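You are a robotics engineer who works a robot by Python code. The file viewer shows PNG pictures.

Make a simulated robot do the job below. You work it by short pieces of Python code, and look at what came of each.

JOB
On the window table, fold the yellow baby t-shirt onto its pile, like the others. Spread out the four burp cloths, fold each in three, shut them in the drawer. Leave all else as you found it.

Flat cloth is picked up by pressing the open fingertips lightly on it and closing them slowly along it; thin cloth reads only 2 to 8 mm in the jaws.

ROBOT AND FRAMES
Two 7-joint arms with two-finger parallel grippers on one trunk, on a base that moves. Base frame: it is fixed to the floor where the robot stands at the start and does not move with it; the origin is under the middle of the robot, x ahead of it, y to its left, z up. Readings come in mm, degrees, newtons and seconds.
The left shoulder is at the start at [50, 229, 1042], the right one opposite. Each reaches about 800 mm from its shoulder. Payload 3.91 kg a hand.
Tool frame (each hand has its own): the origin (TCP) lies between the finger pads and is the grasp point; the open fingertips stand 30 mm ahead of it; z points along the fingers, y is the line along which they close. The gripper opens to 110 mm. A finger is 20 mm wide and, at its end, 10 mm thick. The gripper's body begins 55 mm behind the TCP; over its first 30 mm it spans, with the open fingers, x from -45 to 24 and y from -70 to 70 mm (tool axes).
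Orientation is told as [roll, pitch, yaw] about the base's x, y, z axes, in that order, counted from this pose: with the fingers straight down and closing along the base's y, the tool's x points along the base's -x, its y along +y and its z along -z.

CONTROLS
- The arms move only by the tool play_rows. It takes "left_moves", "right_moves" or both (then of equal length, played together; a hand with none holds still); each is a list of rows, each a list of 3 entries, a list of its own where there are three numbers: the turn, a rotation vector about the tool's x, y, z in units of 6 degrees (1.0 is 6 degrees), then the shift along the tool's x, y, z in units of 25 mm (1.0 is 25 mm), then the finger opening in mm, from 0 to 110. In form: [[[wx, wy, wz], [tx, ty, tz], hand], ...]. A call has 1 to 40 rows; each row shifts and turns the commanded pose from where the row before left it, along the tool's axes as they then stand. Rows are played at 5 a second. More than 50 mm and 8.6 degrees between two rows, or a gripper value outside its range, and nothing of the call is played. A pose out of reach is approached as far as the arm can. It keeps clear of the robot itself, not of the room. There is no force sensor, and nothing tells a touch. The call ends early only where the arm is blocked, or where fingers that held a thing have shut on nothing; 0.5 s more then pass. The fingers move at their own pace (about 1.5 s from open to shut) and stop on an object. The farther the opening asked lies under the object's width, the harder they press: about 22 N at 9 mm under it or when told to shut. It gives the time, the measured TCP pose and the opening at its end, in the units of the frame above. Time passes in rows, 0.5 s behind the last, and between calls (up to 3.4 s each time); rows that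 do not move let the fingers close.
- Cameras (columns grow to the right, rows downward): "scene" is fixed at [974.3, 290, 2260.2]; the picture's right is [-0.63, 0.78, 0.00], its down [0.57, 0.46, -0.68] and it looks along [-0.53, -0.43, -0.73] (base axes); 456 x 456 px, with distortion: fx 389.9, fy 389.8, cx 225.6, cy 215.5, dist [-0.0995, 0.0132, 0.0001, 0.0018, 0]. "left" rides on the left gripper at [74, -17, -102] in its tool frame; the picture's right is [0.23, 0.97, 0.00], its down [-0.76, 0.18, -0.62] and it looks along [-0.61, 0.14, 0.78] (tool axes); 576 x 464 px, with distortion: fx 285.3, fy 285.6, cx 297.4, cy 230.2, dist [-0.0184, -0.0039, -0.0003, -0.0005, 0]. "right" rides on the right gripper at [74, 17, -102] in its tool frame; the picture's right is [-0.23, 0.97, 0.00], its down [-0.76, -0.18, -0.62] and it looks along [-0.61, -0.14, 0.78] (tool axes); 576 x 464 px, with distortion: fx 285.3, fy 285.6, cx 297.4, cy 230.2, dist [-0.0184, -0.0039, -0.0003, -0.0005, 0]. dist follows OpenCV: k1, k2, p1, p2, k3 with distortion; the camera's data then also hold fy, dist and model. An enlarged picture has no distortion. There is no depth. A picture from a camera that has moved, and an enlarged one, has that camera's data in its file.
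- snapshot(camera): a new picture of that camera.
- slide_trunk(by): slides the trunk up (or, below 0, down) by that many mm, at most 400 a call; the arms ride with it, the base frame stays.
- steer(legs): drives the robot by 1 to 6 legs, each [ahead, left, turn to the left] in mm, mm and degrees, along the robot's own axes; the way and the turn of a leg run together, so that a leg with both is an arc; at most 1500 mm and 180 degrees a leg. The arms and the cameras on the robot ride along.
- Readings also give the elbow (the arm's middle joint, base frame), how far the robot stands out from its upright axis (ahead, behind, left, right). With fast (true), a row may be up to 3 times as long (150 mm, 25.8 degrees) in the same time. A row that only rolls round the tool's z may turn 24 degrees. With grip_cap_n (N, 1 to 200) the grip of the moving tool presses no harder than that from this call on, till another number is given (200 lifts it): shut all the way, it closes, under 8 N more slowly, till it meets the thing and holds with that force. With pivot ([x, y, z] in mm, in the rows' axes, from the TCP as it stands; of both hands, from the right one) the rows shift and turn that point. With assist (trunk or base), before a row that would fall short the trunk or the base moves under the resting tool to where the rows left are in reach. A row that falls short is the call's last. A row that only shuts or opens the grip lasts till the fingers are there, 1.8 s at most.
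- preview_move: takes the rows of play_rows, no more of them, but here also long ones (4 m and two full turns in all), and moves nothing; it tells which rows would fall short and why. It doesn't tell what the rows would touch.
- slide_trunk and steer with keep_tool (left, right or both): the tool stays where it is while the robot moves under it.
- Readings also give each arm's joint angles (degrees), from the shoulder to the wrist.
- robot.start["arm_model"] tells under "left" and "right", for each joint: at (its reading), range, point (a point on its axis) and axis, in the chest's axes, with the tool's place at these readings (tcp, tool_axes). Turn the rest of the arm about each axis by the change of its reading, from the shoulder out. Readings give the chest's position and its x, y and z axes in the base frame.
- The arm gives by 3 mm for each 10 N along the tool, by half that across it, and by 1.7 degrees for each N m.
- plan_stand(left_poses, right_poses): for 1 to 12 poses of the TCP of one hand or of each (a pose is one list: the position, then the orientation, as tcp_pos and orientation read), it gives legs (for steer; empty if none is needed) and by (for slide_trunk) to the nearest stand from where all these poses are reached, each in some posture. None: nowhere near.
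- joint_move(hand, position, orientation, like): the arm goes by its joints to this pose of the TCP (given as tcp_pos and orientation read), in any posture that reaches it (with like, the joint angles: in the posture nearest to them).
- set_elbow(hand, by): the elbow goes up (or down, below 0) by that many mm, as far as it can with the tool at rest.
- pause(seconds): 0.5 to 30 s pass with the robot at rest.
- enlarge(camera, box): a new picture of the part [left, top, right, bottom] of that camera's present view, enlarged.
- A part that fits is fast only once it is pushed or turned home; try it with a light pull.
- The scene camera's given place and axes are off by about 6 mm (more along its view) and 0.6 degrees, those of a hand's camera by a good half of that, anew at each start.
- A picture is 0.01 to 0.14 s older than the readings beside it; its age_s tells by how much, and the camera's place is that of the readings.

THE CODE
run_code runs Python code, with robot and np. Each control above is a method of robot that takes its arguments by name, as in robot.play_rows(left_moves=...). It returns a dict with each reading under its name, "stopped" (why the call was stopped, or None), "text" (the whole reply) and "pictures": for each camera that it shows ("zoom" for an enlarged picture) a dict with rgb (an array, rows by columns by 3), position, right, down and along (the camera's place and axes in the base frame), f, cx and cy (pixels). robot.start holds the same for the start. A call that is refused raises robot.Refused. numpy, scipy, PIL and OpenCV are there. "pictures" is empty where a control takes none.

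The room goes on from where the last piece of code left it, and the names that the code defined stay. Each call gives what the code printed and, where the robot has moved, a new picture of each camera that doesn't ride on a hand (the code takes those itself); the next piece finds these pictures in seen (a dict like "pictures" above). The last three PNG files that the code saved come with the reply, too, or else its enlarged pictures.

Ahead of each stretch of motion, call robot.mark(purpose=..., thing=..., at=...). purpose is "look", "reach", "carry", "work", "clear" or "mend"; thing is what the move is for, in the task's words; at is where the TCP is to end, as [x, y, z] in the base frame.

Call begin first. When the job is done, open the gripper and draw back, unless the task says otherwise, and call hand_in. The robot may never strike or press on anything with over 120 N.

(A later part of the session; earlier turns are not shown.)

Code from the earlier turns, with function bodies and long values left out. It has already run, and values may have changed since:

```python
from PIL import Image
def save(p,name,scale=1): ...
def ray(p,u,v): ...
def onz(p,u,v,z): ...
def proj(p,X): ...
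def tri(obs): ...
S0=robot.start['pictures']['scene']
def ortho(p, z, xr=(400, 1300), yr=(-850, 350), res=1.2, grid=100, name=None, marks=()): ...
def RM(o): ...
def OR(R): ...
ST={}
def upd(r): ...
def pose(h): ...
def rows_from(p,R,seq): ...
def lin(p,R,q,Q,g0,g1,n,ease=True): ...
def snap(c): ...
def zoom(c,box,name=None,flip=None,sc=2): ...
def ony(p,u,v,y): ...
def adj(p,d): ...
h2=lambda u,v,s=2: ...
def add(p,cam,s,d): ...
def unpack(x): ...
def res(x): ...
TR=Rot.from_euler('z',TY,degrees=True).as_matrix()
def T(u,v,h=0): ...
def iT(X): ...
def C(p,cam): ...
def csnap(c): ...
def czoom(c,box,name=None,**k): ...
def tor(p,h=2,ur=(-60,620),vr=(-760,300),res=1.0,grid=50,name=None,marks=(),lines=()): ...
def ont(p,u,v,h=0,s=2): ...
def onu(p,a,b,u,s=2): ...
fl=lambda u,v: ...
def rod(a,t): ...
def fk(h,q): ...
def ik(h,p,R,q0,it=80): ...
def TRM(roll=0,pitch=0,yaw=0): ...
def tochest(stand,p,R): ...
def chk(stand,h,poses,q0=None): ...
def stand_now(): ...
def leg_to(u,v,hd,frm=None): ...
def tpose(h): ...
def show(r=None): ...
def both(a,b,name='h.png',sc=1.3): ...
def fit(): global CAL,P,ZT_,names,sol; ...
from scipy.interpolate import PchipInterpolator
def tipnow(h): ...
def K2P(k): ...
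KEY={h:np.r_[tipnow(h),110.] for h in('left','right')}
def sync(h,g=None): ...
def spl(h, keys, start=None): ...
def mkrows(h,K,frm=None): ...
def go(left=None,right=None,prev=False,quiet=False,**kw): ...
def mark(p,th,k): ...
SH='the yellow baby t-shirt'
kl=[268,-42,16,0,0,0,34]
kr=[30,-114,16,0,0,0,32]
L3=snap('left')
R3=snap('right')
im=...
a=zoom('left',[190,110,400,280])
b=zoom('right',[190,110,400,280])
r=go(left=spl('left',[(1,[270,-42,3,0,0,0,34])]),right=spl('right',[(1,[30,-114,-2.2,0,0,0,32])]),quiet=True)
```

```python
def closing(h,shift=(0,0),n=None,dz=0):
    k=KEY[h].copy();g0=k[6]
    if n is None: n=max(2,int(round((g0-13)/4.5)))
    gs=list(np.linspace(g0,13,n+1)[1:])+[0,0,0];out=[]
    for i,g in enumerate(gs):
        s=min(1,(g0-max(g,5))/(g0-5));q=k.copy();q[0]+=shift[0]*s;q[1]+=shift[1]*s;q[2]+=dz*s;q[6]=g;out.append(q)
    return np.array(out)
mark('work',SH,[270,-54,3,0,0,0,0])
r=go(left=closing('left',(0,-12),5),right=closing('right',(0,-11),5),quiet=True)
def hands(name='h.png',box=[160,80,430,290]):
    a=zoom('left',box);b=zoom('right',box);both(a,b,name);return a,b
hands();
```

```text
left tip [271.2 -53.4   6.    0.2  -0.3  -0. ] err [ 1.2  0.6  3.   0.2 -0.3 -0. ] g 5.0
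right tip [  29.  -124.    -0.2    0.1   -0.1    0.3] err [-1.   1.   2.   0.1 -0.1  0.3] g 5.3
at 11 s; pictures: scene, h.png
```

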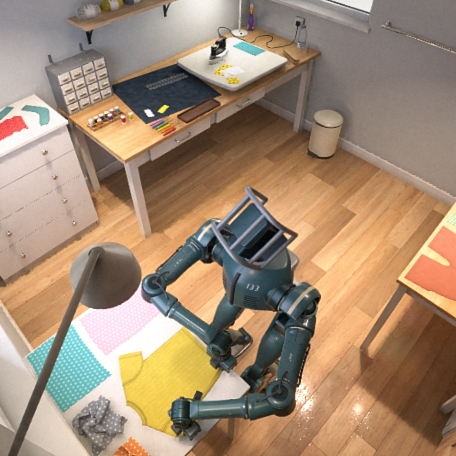

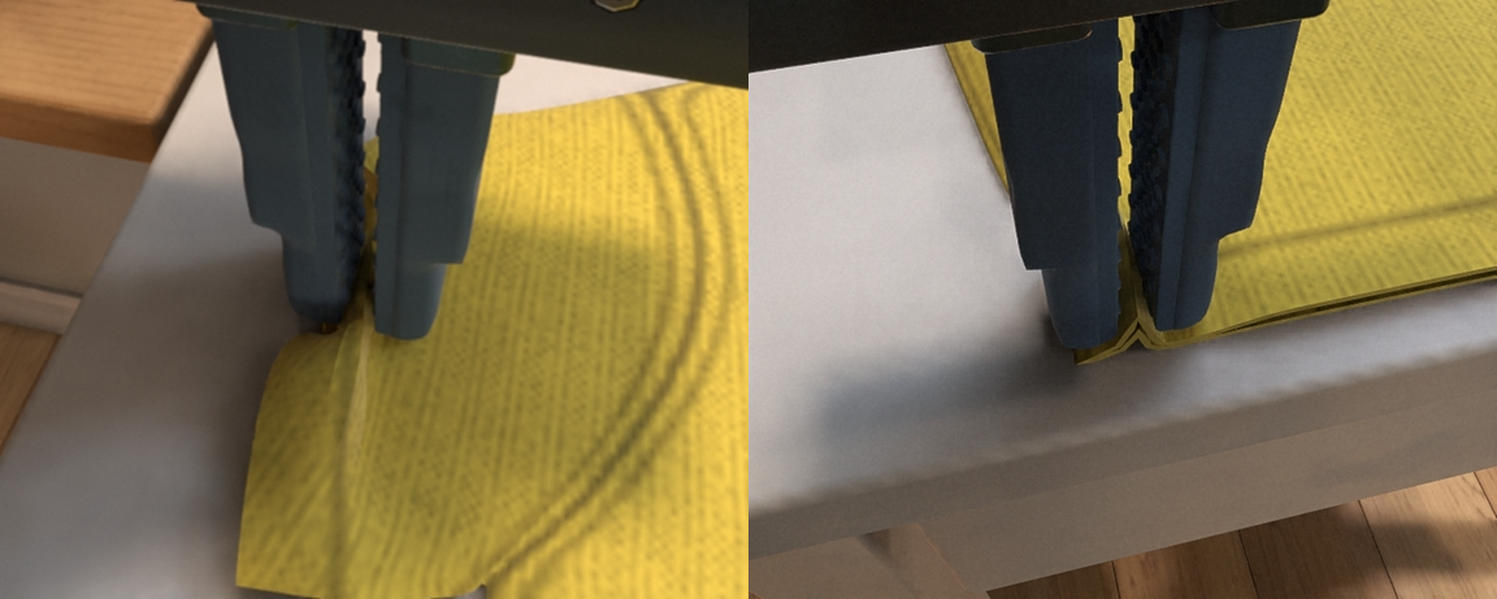

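```python
def arc(h,end,H,n,ease=0.6,start=None):
    k0=KEY[h].copy() if start is None else np.array(start,float);k1=np.array(end,float);out=[]
    for i in range(1,n+1):
        s=i/n;s=(1-ease)*s+ease*(3*s*s-2*s**3);a=np.pi*s;f=(1-np.cos(a))/2
        q=k0+(k1-k0)*s;q[:2]=k0[:2]+(k1[:2]-k0[:2])*f
        q[2]=k0[2]+(k1[2]-k0[2])*s+(H-(k0[2]+k1[2])/2)*np.sin(a);q[6]=k1[6];out.append(q)
    return np.array(out)
el=[270,-243,24,28,-14,0,0];er=[30,-186,18,36,0,0,0]
mark('work',SH,el)
r=go(left=arc('left',el,86,14),right=arc('right',er,30,14))
if r:
    show(r);both(snap('left'),snap('right'));ZS=czoom('scene',[90,300,260,456],'z.png')
```

```text
left 14 rows, max step 28.8 2.9
right 14 rows, max step 10.7 3.3
left tip [ 270.4 -242.5   24.1   28.2  -14.1   -0.3] err [ 0.4  0.5  0.1  0.2 -0.1 -0.3] g 4.8
right tip [  30.1 -186.2   17.4   36.    -0.1    0.1] err [ 0.1 -0.2 -0.6  0.  -0.1  0.1] g 4.8
left [ 263.9 -256.6   49.7] [ 28.2 -14.1  -0.3] g 4.8 j [  94  -18 -113   45  -95   95 -116] el [  56. -105.  277.]
right [  30.1 -203.8   41.7] [36.  -0.1  0.1] g 4.8 j [  84   35  -98  128 -104   48  -85] el [  31. -613.  233.]
stand [-286.1 -225.     0.5 1043.6] t 13.7
at 14 s; pictures: scene, h.png, z.png
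```

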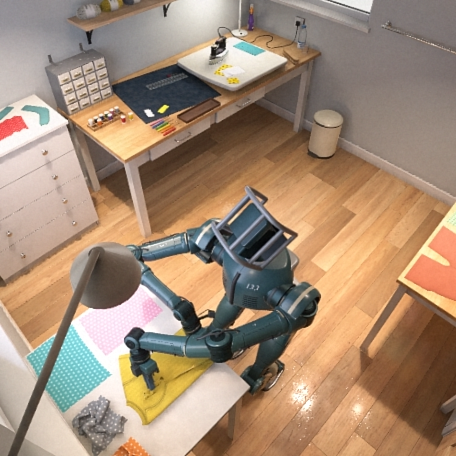

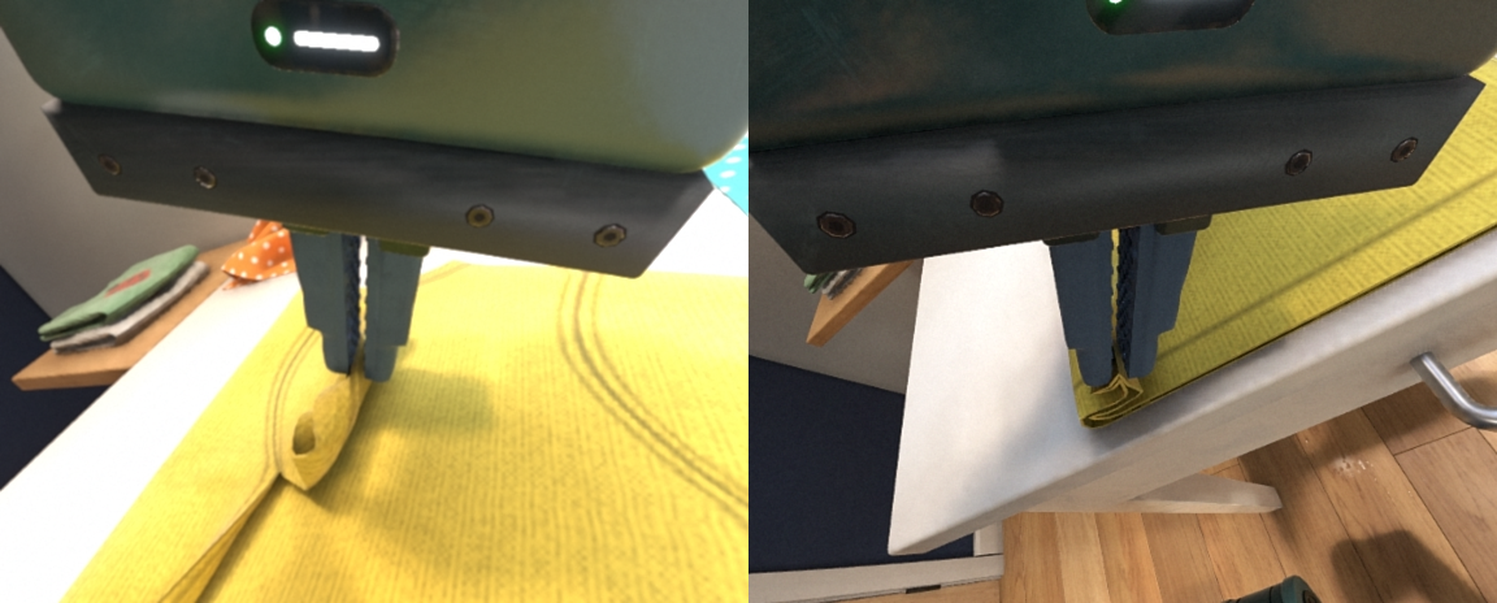

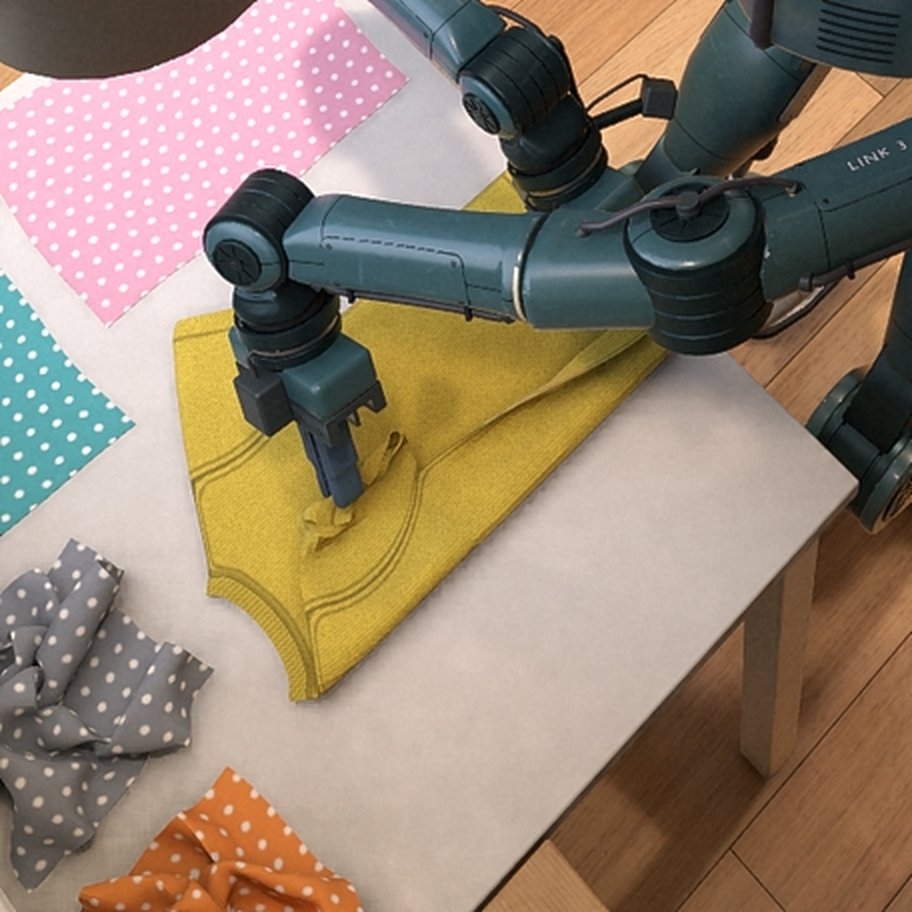

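```python
tor(ZS,5,ur=(-20,420),vr=(-480,-20),res=0.5,name='o.png',lines=[[(0,-151),(380,-151)]])
a,b=hands()
L4=snap('left');R4=snap('right')
im=np.hstack([tor(L4,5,ur=(150,400),vr=(-340,-90),res=0.5,grid=20),tor(R4,5,ur=(-50,200),vr=(-340,-90),res=0.5,grid=20)]);Image.fromarray(im).save('o2.png')
```

```text
at 14 s; pictures: o.png, h.png, o2.png
```

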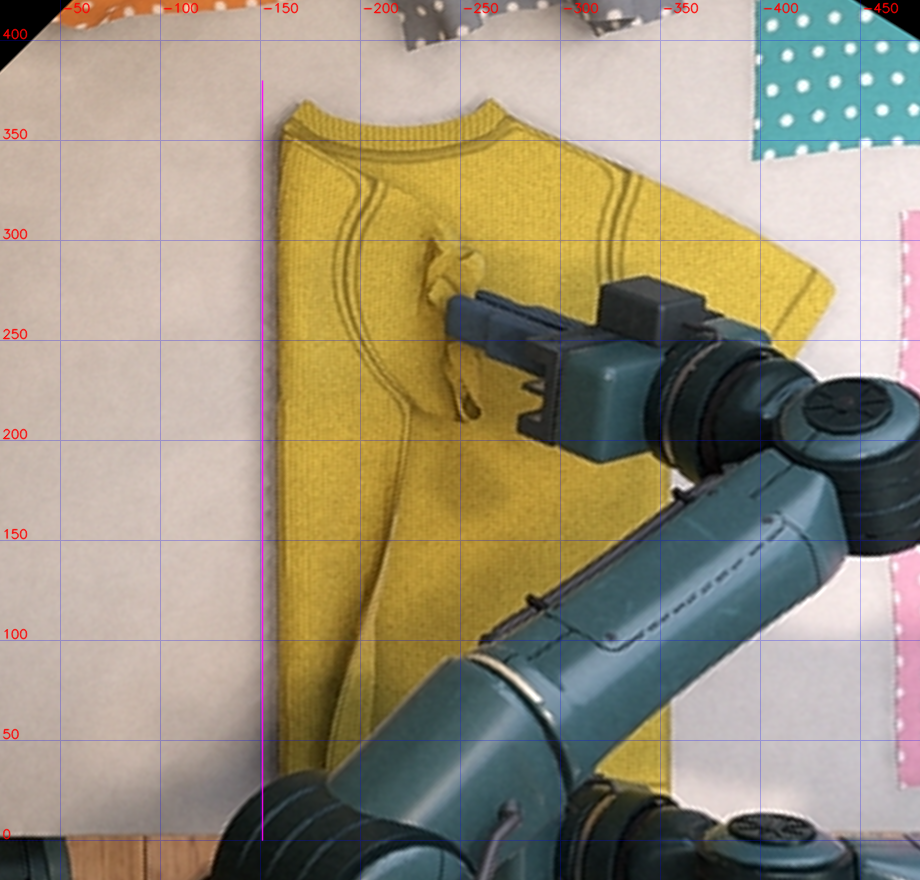

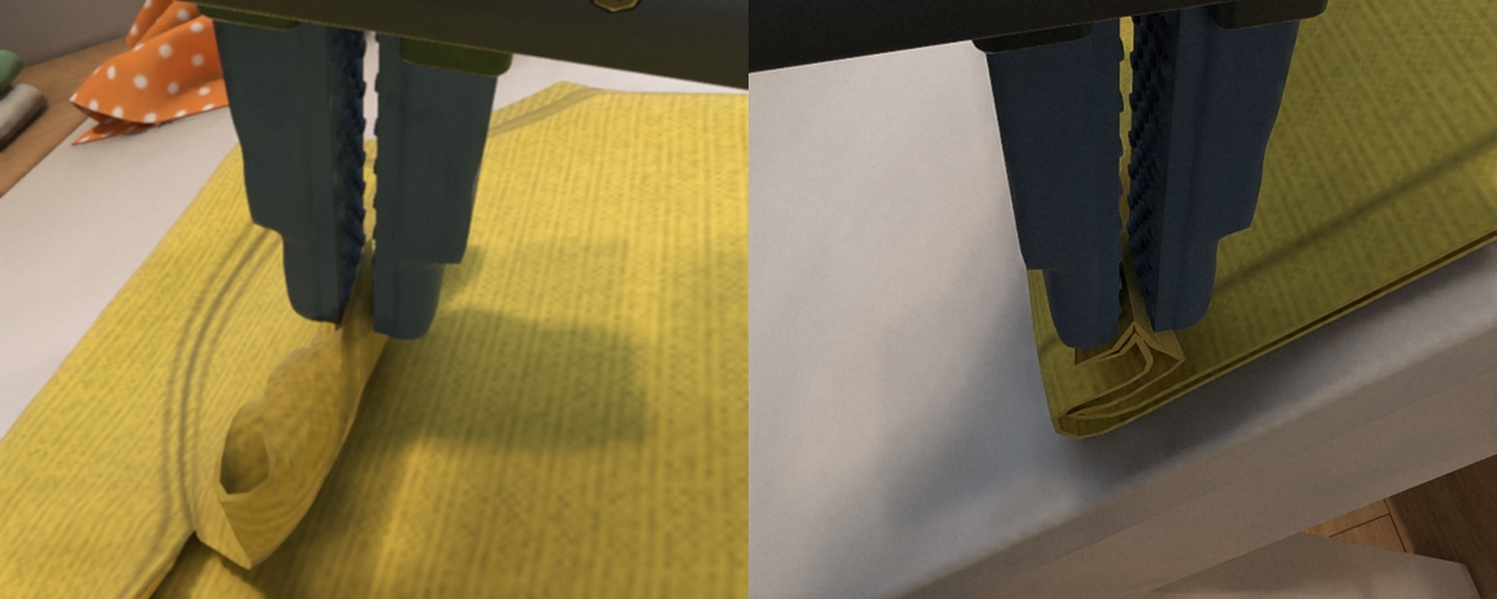

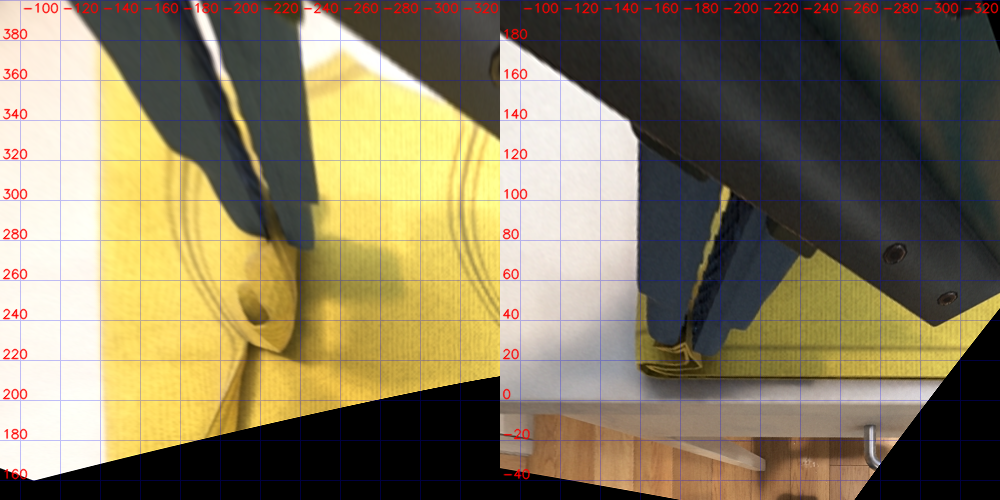

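```python
el=[270,-213,24,28,-14,0,0];er=[30,-171,18,36,0,0,0]
mark('mend',SH,el)
r=go(left=spl('left',[(3,[270,-205,66,24,-12,0,0]),(4,[270,-142,84,18,-10,0,0]),(4,[270,-190,60,24,-12,0,0]),(3,el)]),
     right=spl('right',[(3,[30,-172,30,32,0,0,0]),(4,[30,-147,33,26,0,0,0]),(4,[30,-162,28,32,0,0,0]),(3,er)]))
def look(name='o.png',h=5,ur=(-20,420),vr=(-480,-20),res=0.5,**k):
    c=np.array([T(u,v,h) for u in ur for v in vr]);uv=proj(C(S0,'scene'),c)
    b=[max(0,uv[:,0].min()),max(0,uv[:,1].min()),min(456,uv[:,0].max()),min(456,uv[:,1].max())]
    z=czoom('scene',b);tor(z,h,ur=ur,vr=vr,res=res,name=name,**k);return z
ZS=look(lines=[[(0,-144),(380,-144)]]);hands();
```

```text
left 14 rows, max step 24.9 2.1
right 14 rows, max step 9.3 2.0
left tip [ 270.6 -212.8   24.2   28.   -14.3   -0.2] err [ 0.6  0.2  0.2  0.  -0.3 -0.2] g 4.8
right tip [  30.5 -171.    17.7   35.8    0.    -0. ] err [ 0.5  0.  -0.3 -0.2  0.  -0. ] g 4.8
at 17 s; pictures: scene, o.png, h.png
```

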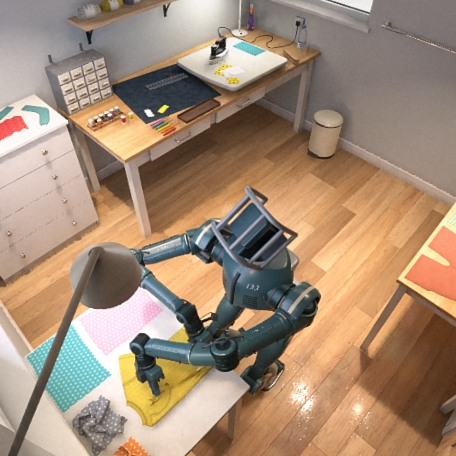

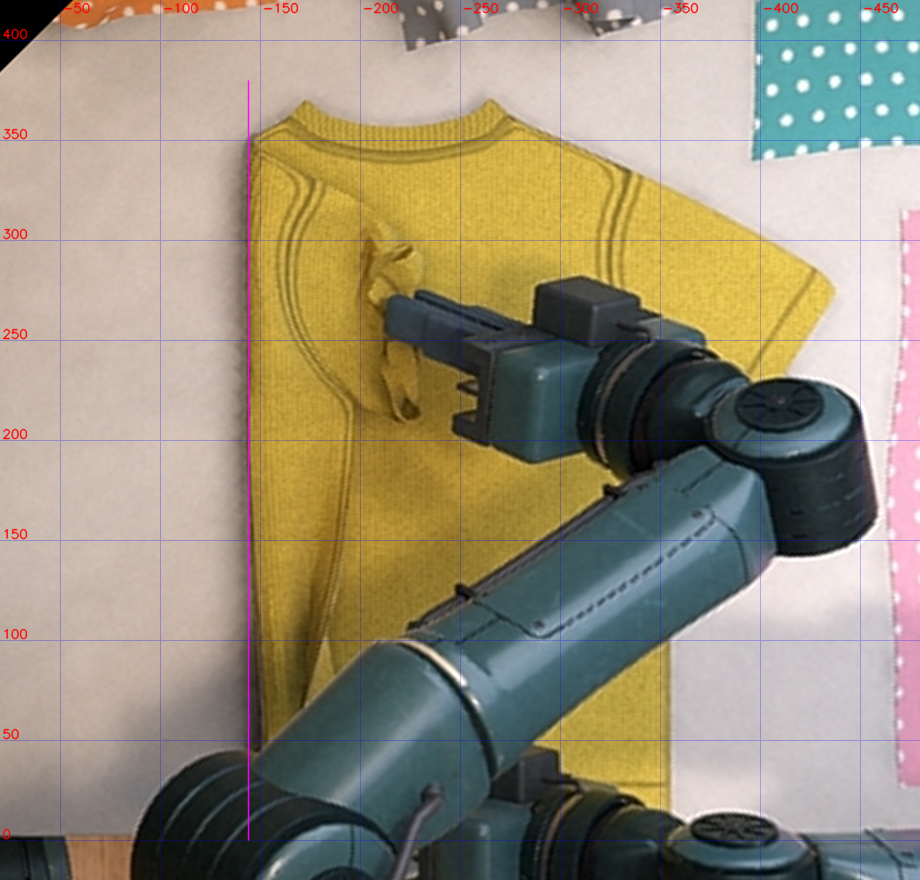

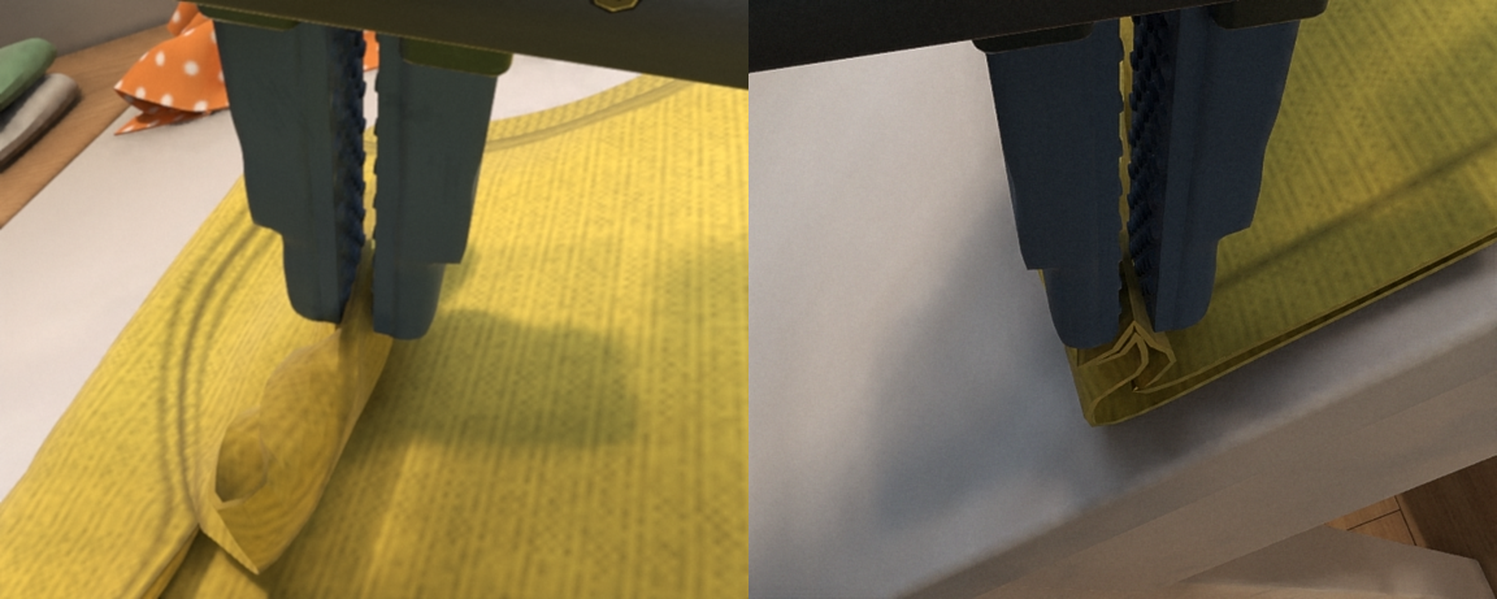

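```python
mark('clear',SH,[270,-275,20,0,0,0,26])
Kl=spl('left',[(3,[270,-224,17,10,-10,0,24]),(4,[270,-268,15,3,-8,0,26]),(2,[262,-284,34,0,-5,0,30])])
Kr=spl('right',[(3,[30,-181,12,12,0,0,24]),(4,[30,-222,9,3,0,0,26]),(2,[32,-246,30,0,0,0,30])])
r=go(left=Kl,right=Kr)
ZS=look(lines=[[(0,-144),(380,-144)]]);both(snap('left'),snap('right'))
```

```text
left 9 rows, max step 13.7 8.2
right 9 rows, max step 17.4 10.8
Traceback (most recent call last):
  File "code22", line 5, in <module>
    r=go(left=Kl,right=Kr)
  File "code15", line 38, in go
    r=upd(robot.play_rows(**args,**kw))
          ~~~~~~~~~~~~~~~^^^^^^^^^^^^^
Refused: row 2 steps farther than a row can; nothing moved
at 17 s; pictures: scene
```

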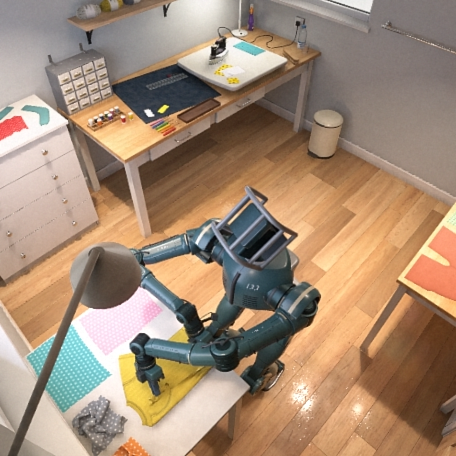

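```python
Kl=spl('left',[(4,[270,-224,17,10,-10,0,24]),(4,[270,-268,15,3,-8,0,27]),(2,[262,-284,34,0,-5,0,30])])
Kr=spl('right',[(4,[30,-181,12,13,0,0,24]),(4,[30,-222,9,3,0,0,27]),(2,[32,-246,30,0,0,0,30])])
Kl[:,6]=[16,20,24,24,24,24,24,24,30,30];Kr[:,6]=Kl[:,6]
r=go(left=Kl,right=Kr)
ZS=look(lines=[[(0,-144),(380,-144)]]);both(snap('left'),snap('right'))
```

```text
left 10 rows, max step 13.7 6.2
right 10 rows, max step 17.4 7.7
left tip [ 262.2 -283.6   34.3    0.2   -5.1   -0. ] err [ 0.2  0.4  0.3  0.2 -0.1 -0. ] g 29.8
right tip [  31.5 -245.5   30.2    0.3    0.1    0.1] err [-0.5  0.5  0.2  0.3  0.1  0.1] g 30.0
at 20 s; pictures: scene, o.png, h.png
```

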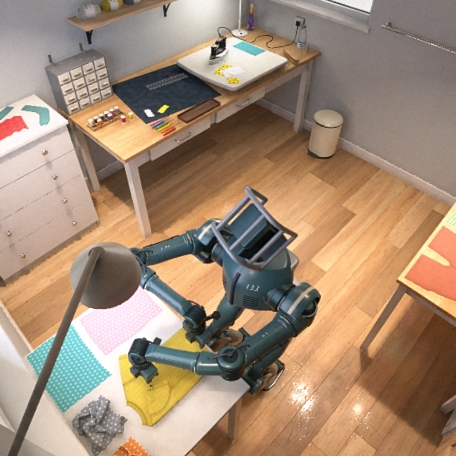

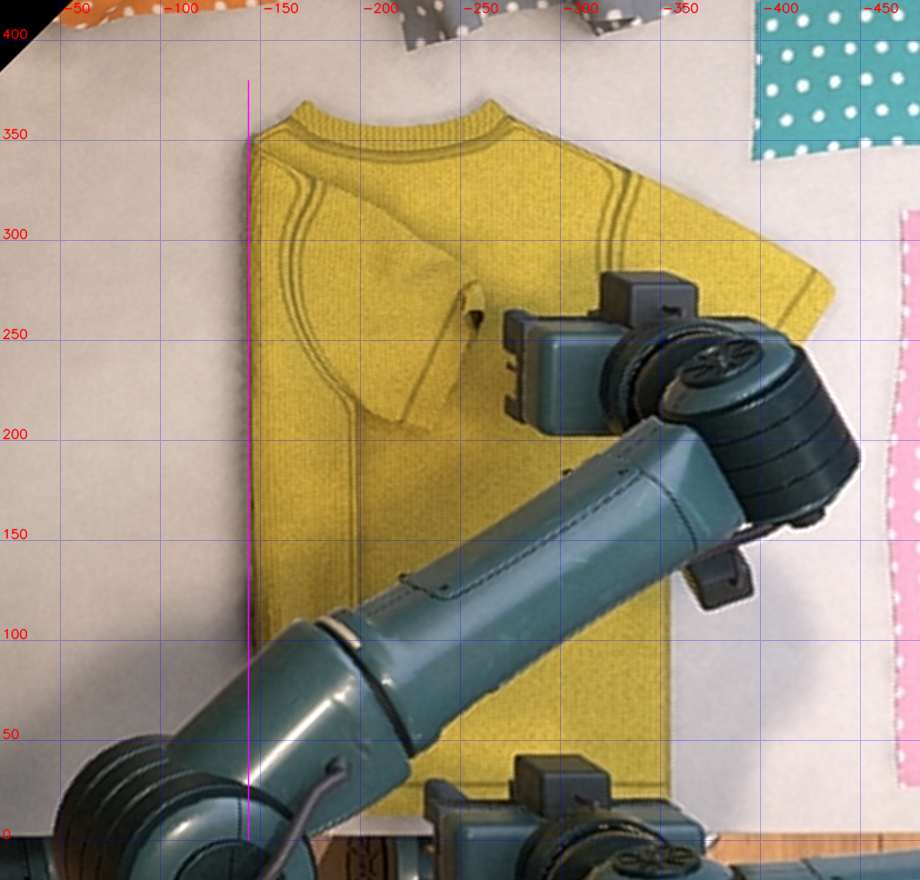

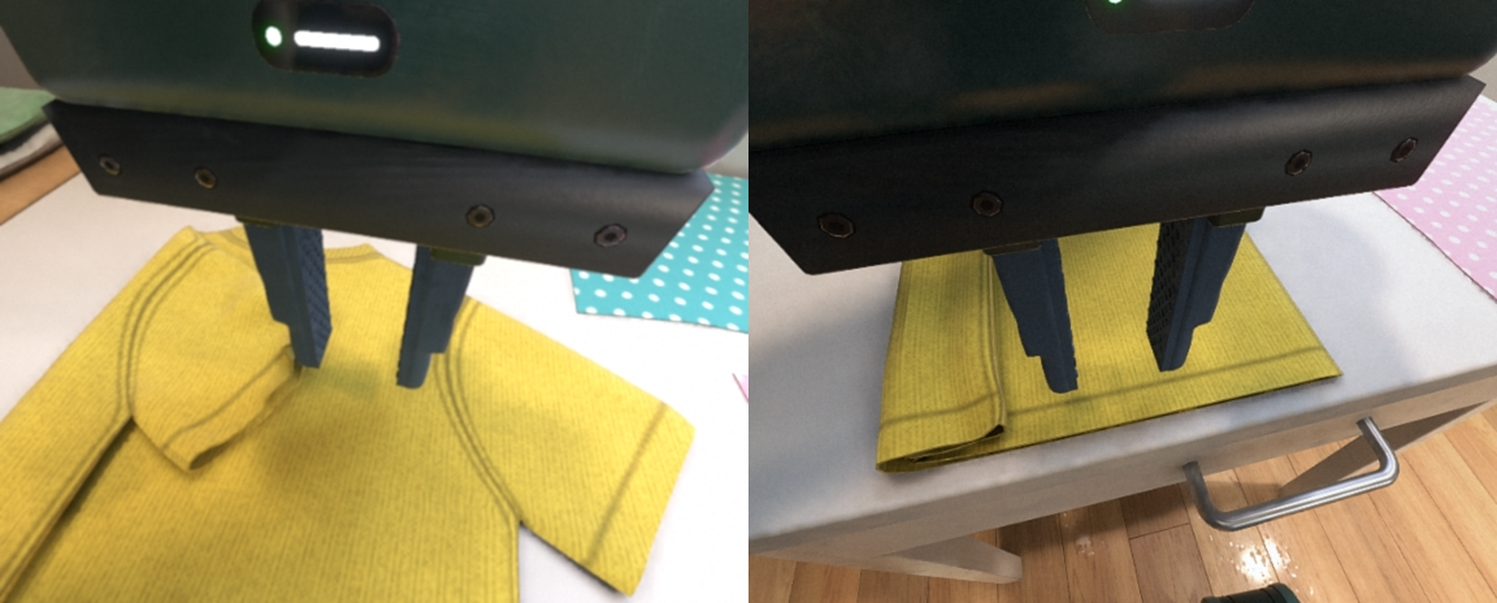

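```python
kr=[268,-405,16,0,0,0,34];kl=[30,-332,18,0,0,0,32]
mark('reach',SH,kr)
r=go(left=spl('left',[(5,[205,-235,60,0,-3,0,30]),(5,[70,-250,60,0,0,0,32]),(5,kl)]),
     right=spl('right',[(5,[50,-400,55,0,0,0,30]),(5,[200,-440,55,0,0,0,34]),(5,kr)]))
def twoviews(kl,kr,h=4,w=90,name='o.png'):
    ims=[]
    for c,k in(('left',kl),('right',kr)):
        if k is None: continue
        R=RM(k[3:6]);y=R[:2,1];x=R[:2,0];g=k[6]/2+1
        ls=[[np.array(k[:2])+s*y*a+x*b for a,b in((g,-10),(g,10),(g+9,10),(g+9,-10),(g,-10))] for s in(1,-1)]
        ims.append(tor(snap(c),h,ur=(k[0]-w,k[0]+w),vr=(k[1]-w,k[1]+w),res=w/257,grid=20,lines=ls))
    Image.fromarray(np.hstack(ims)).save(name)
if r: show(r);twoviews(kl,kr);both(snap('left'),snap('right'))
```

```text
left 15 rows, max step 32.9 0.8
right 15 rows, max step 43.3 0
left tip [  30.3 -330.8   18.4    0.2   -0.2    0.1] err [ 0.3  1.2  0.4  0.2 -0.2  0.1] g 29.8
right tip [ 267.2 -403.8   15.6    0.     0.1    0.2] err [-0.8  1.2 -0.4  0.   0.1  0.2] g 33.1
left [  30.2 -330.9   48.4] [ 0.2 -0.2  0.1] g 29.8 j [  97   -5 -100   98  -85   79  -78] el [ 71. -39. 294.]
right [ 267.3 -403.8   45.6] [0.  0.1 0.2] g 33.1 j [  95   32 -103   77  -83   81 -136] el [  42. -596.  280.]
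stand [-286.1 -225.     0.5 1041.7] t 23.7
at 24 s; pictures: scene, o.png, h.png
```

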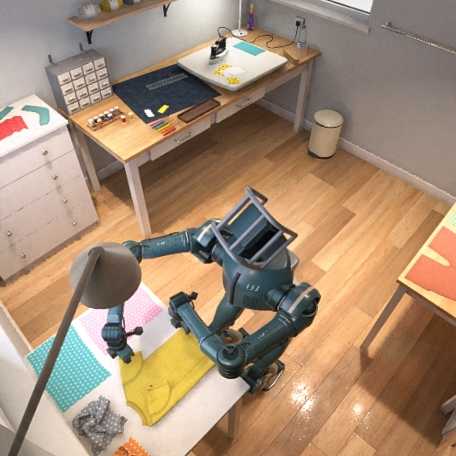

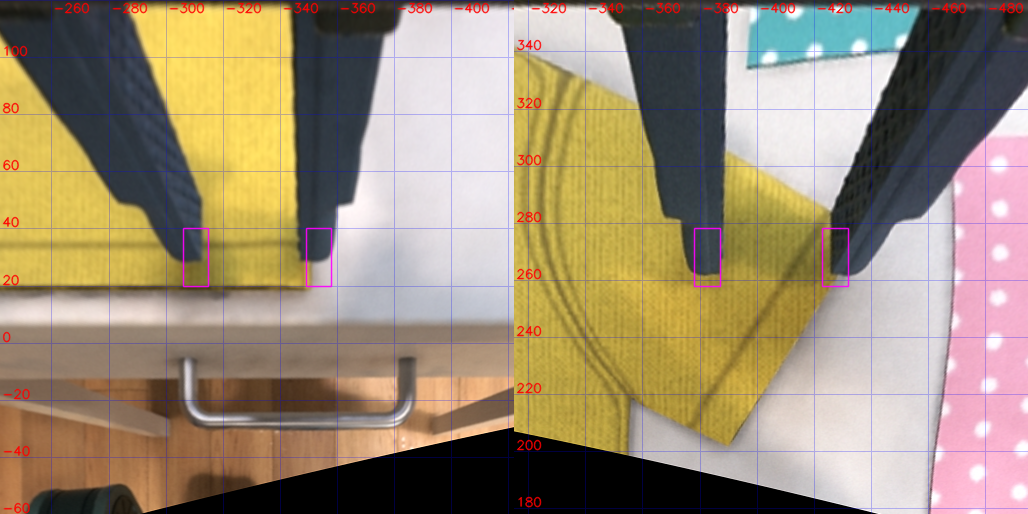

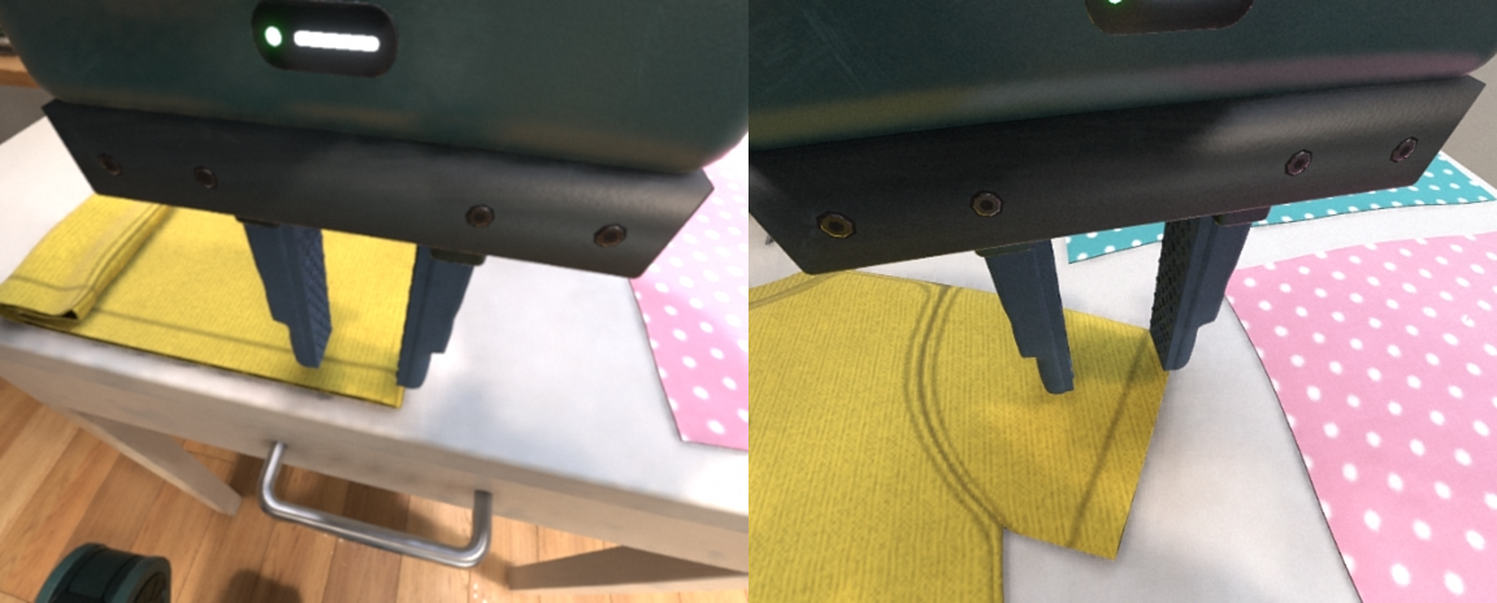

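```python
def press(keys,n=3,want=2.2,tol=0.9,tries=3):
    # lower to the keys, then trim the press to 'want' mm of give
    r=go(**{h:spl(h,[(n,k)]) for h,k in keys.items()},quiet=True)
    for i in range(tries):
        fix={}
        for h in keys:
            e=tipnow(h)[2]-KEY[h][2]
            if e<want-tol or e>want+2.0:
                k=KEY[h].copy();k[2]-=(want-e)+(0.6 if e<0.7 else 0);fix[h]=[k]
        if not fix: break
        r=go(**fix,quiet=True)
    return r
KEY['left'][6]=30;KEY['right'][6]=33
mark('reach',SH,[267,-403.5,-2.6,0,0,0,33])
press(dict(left=[35,-326.5,3,0,0,0,30],right=[267,-403.5,-2.6,0,0,0,33]))
mark('work',SH,[267,-389.5,-2.6,0,0,0,0])
r=go(left=closing('left',(0,12),4),right=closing('right',(0,14),4),quiet=True)
hands();ZS=look()
```

```text
left tip [  34.9 -326.4    3.7    0.1   -0.2    0.1] err [-0.1  0.1  0.7  0.1 -0.2  0.1] g 29.8
right tip [ 266.6 -403.3   -0.8   -0.1    0.     0.2] err [-0.4  0.2  1.8 -0.1  0.   0.2] g 33.1
left tip [  34.8 -326.3    3.2    0.2   -0.2    0.1] err [-0.2  0.2  1.7  0.2 -0.2  0.1] g 29.8
left tip [  34.9 -315.1    3.1    0.1   -0.3    0.2] err [-0.1 -0.6  1.6  0.1 -0.3  0.2] g 5.5
right tip [ 267.1 -389.5   -0.9   -0.1   -0.1    0.1] err [ 0.1 -0.   1.7 -0.1 -0.1  0.1] g 5.0
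at 27 s; pictures: scene, h.png, o.png
```

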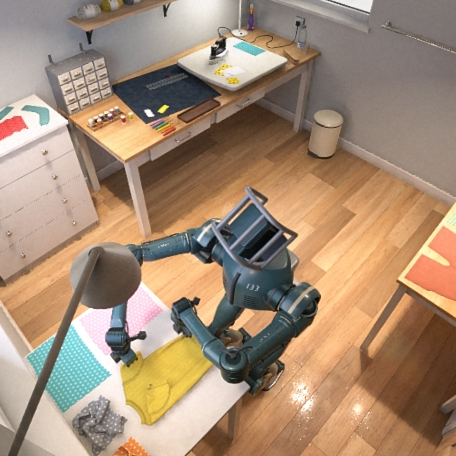

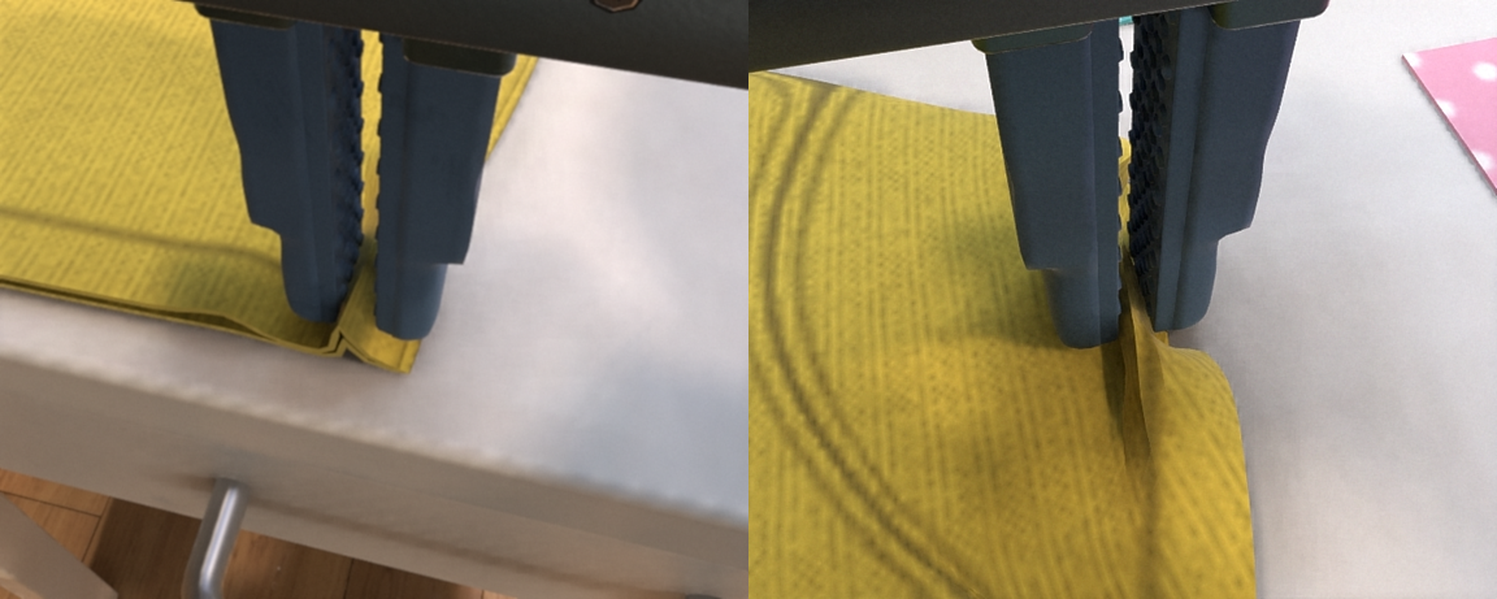

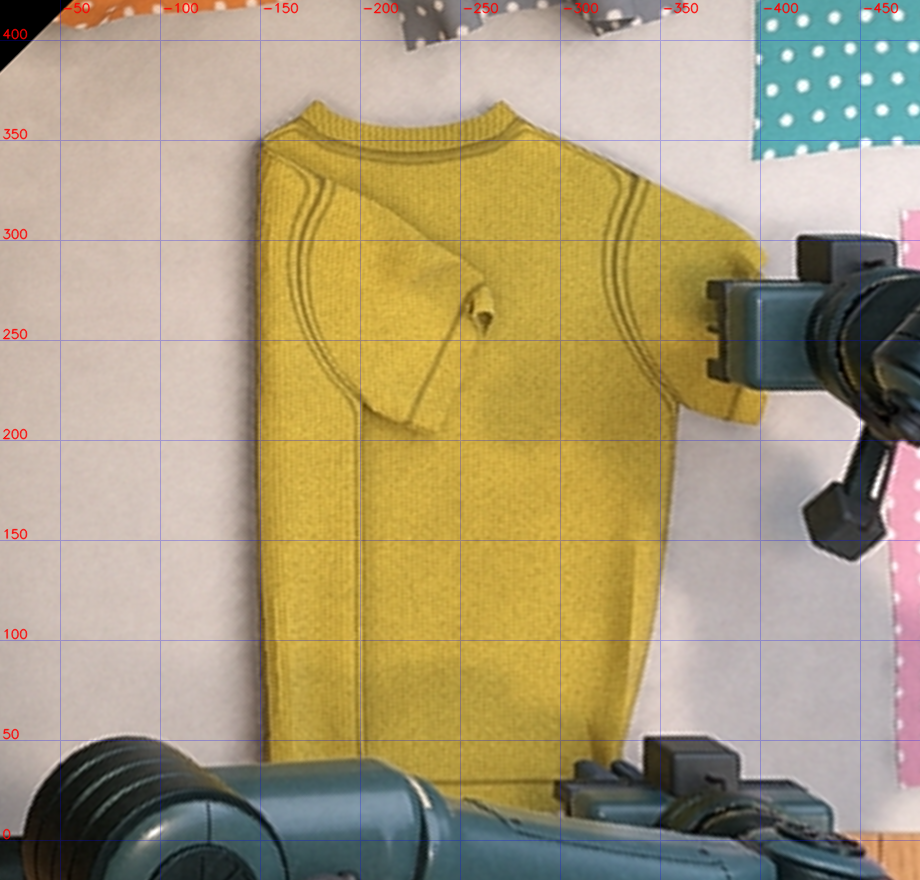

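```python
er=[268,-218,21,-28,-14,0,0];el=[35,-261,22,-36,0,0,0]
mark('work',SH,er)
r=go(left=arc('left',el,34,14),right=arc('right',er,80,14))
if r: hands();ZS=look(lines=[[(0,-298),(380,-298)]])
```

```text
left 14 rows, max step 9.6 3.3
right 14 rows, max step 26.3 2.9
left tip [  35.4 -260.7   22.6  -35.8   -0.2    0.1] err [ 0.4  0.3  0.6  0.2 -0.2  0.1] g 5.3
right tip [ 267.4 -217.4   20.9  -27.9  -14.    -0.1] err [-0.6  0.6 -0.1  0.1  0.  -0.1] g 4.8
at 30 s; pictures: scene, h.png, o.png
```

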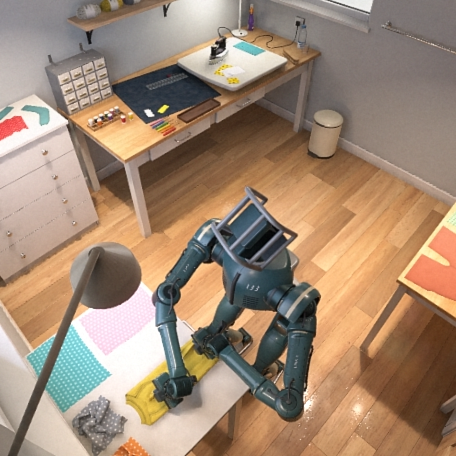

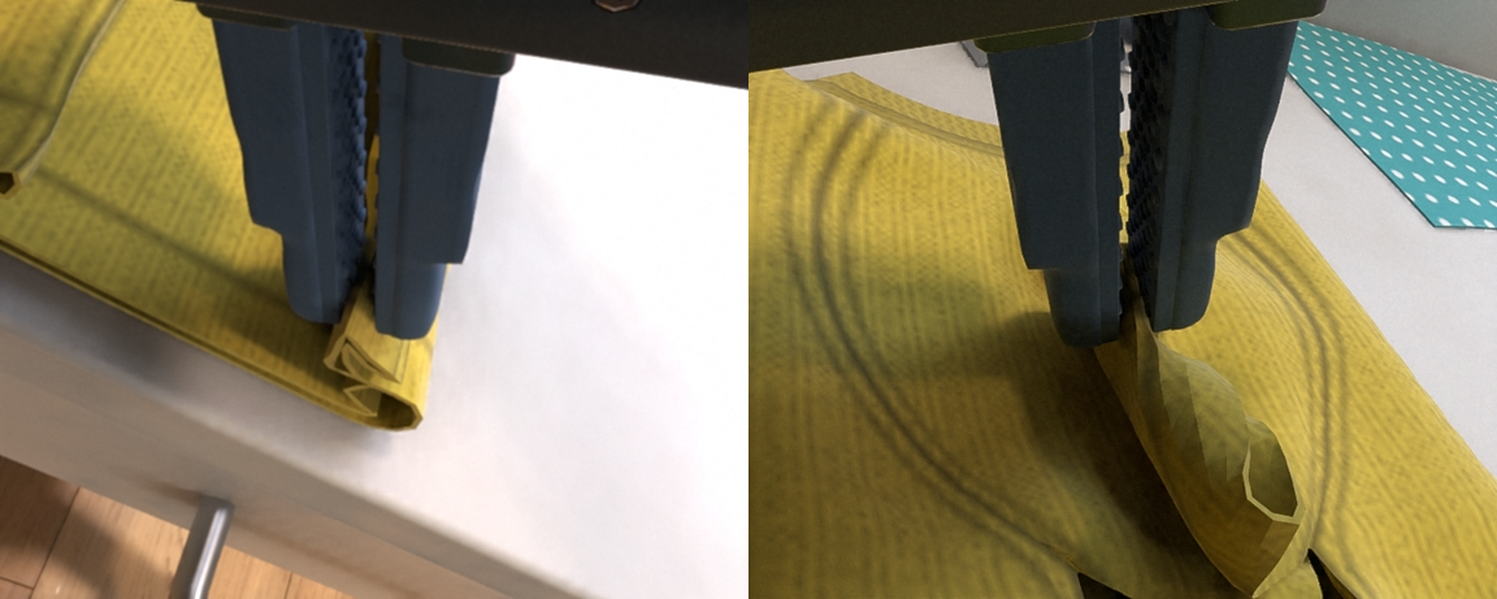

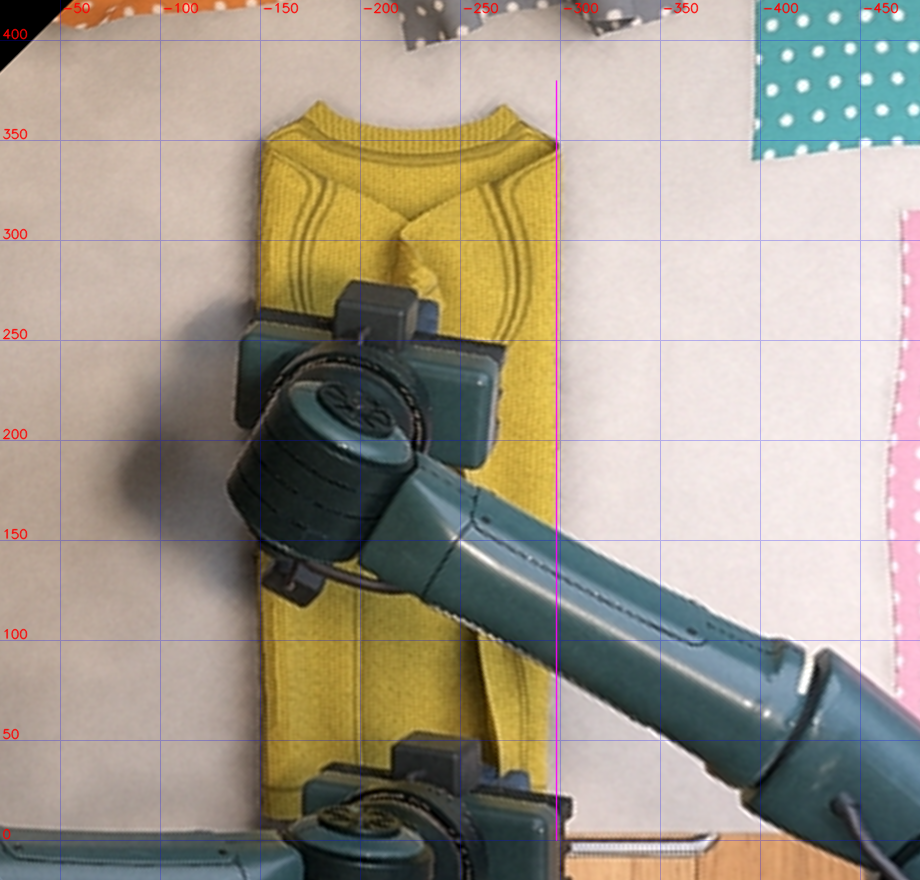

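```python
mark('clear',SH,[262,-150,36,0,0,0,30])
Kr=spl('right',[(4,[268,-207,14,-10,-10,0,24]),(4,[268,-162,13,-3,-8,0,24]),(2,[266,-152,36,0,-5,0,30])])
Kl=spl('left',[(4,[35,-251,17,-13,0,0,24]),(4,[35,-228,14.5,-3,0,0,24]),(2,[37,-208,40,0,0,0,30])])
Kl[:,6]=[16,20,24,24,24,24,24,24,30,30];Kr[:,6]=Kl[:,6]
r=go(left=Kl,right=Kr)
ZS=look();both(snap('left'),snap('right'))
```

```text
left 10 rows, max step 16.8 7.7
right 10 rows, max step 13.0 6.2
left tip [  37.4 -208.2   40.     0.    -0.3    0.1] err [ 0.4 -0.2  0.   0.  -0.3  0.1] g 30.0
right tip [ 265.3 -151.5   35.8    0.2   -5.1   -0. ] err [-0.7  0.5 -0.2  0.2 -0.1 -0. ] g 29.8
at 32 s; pictures: scene, o.png, h.png
```

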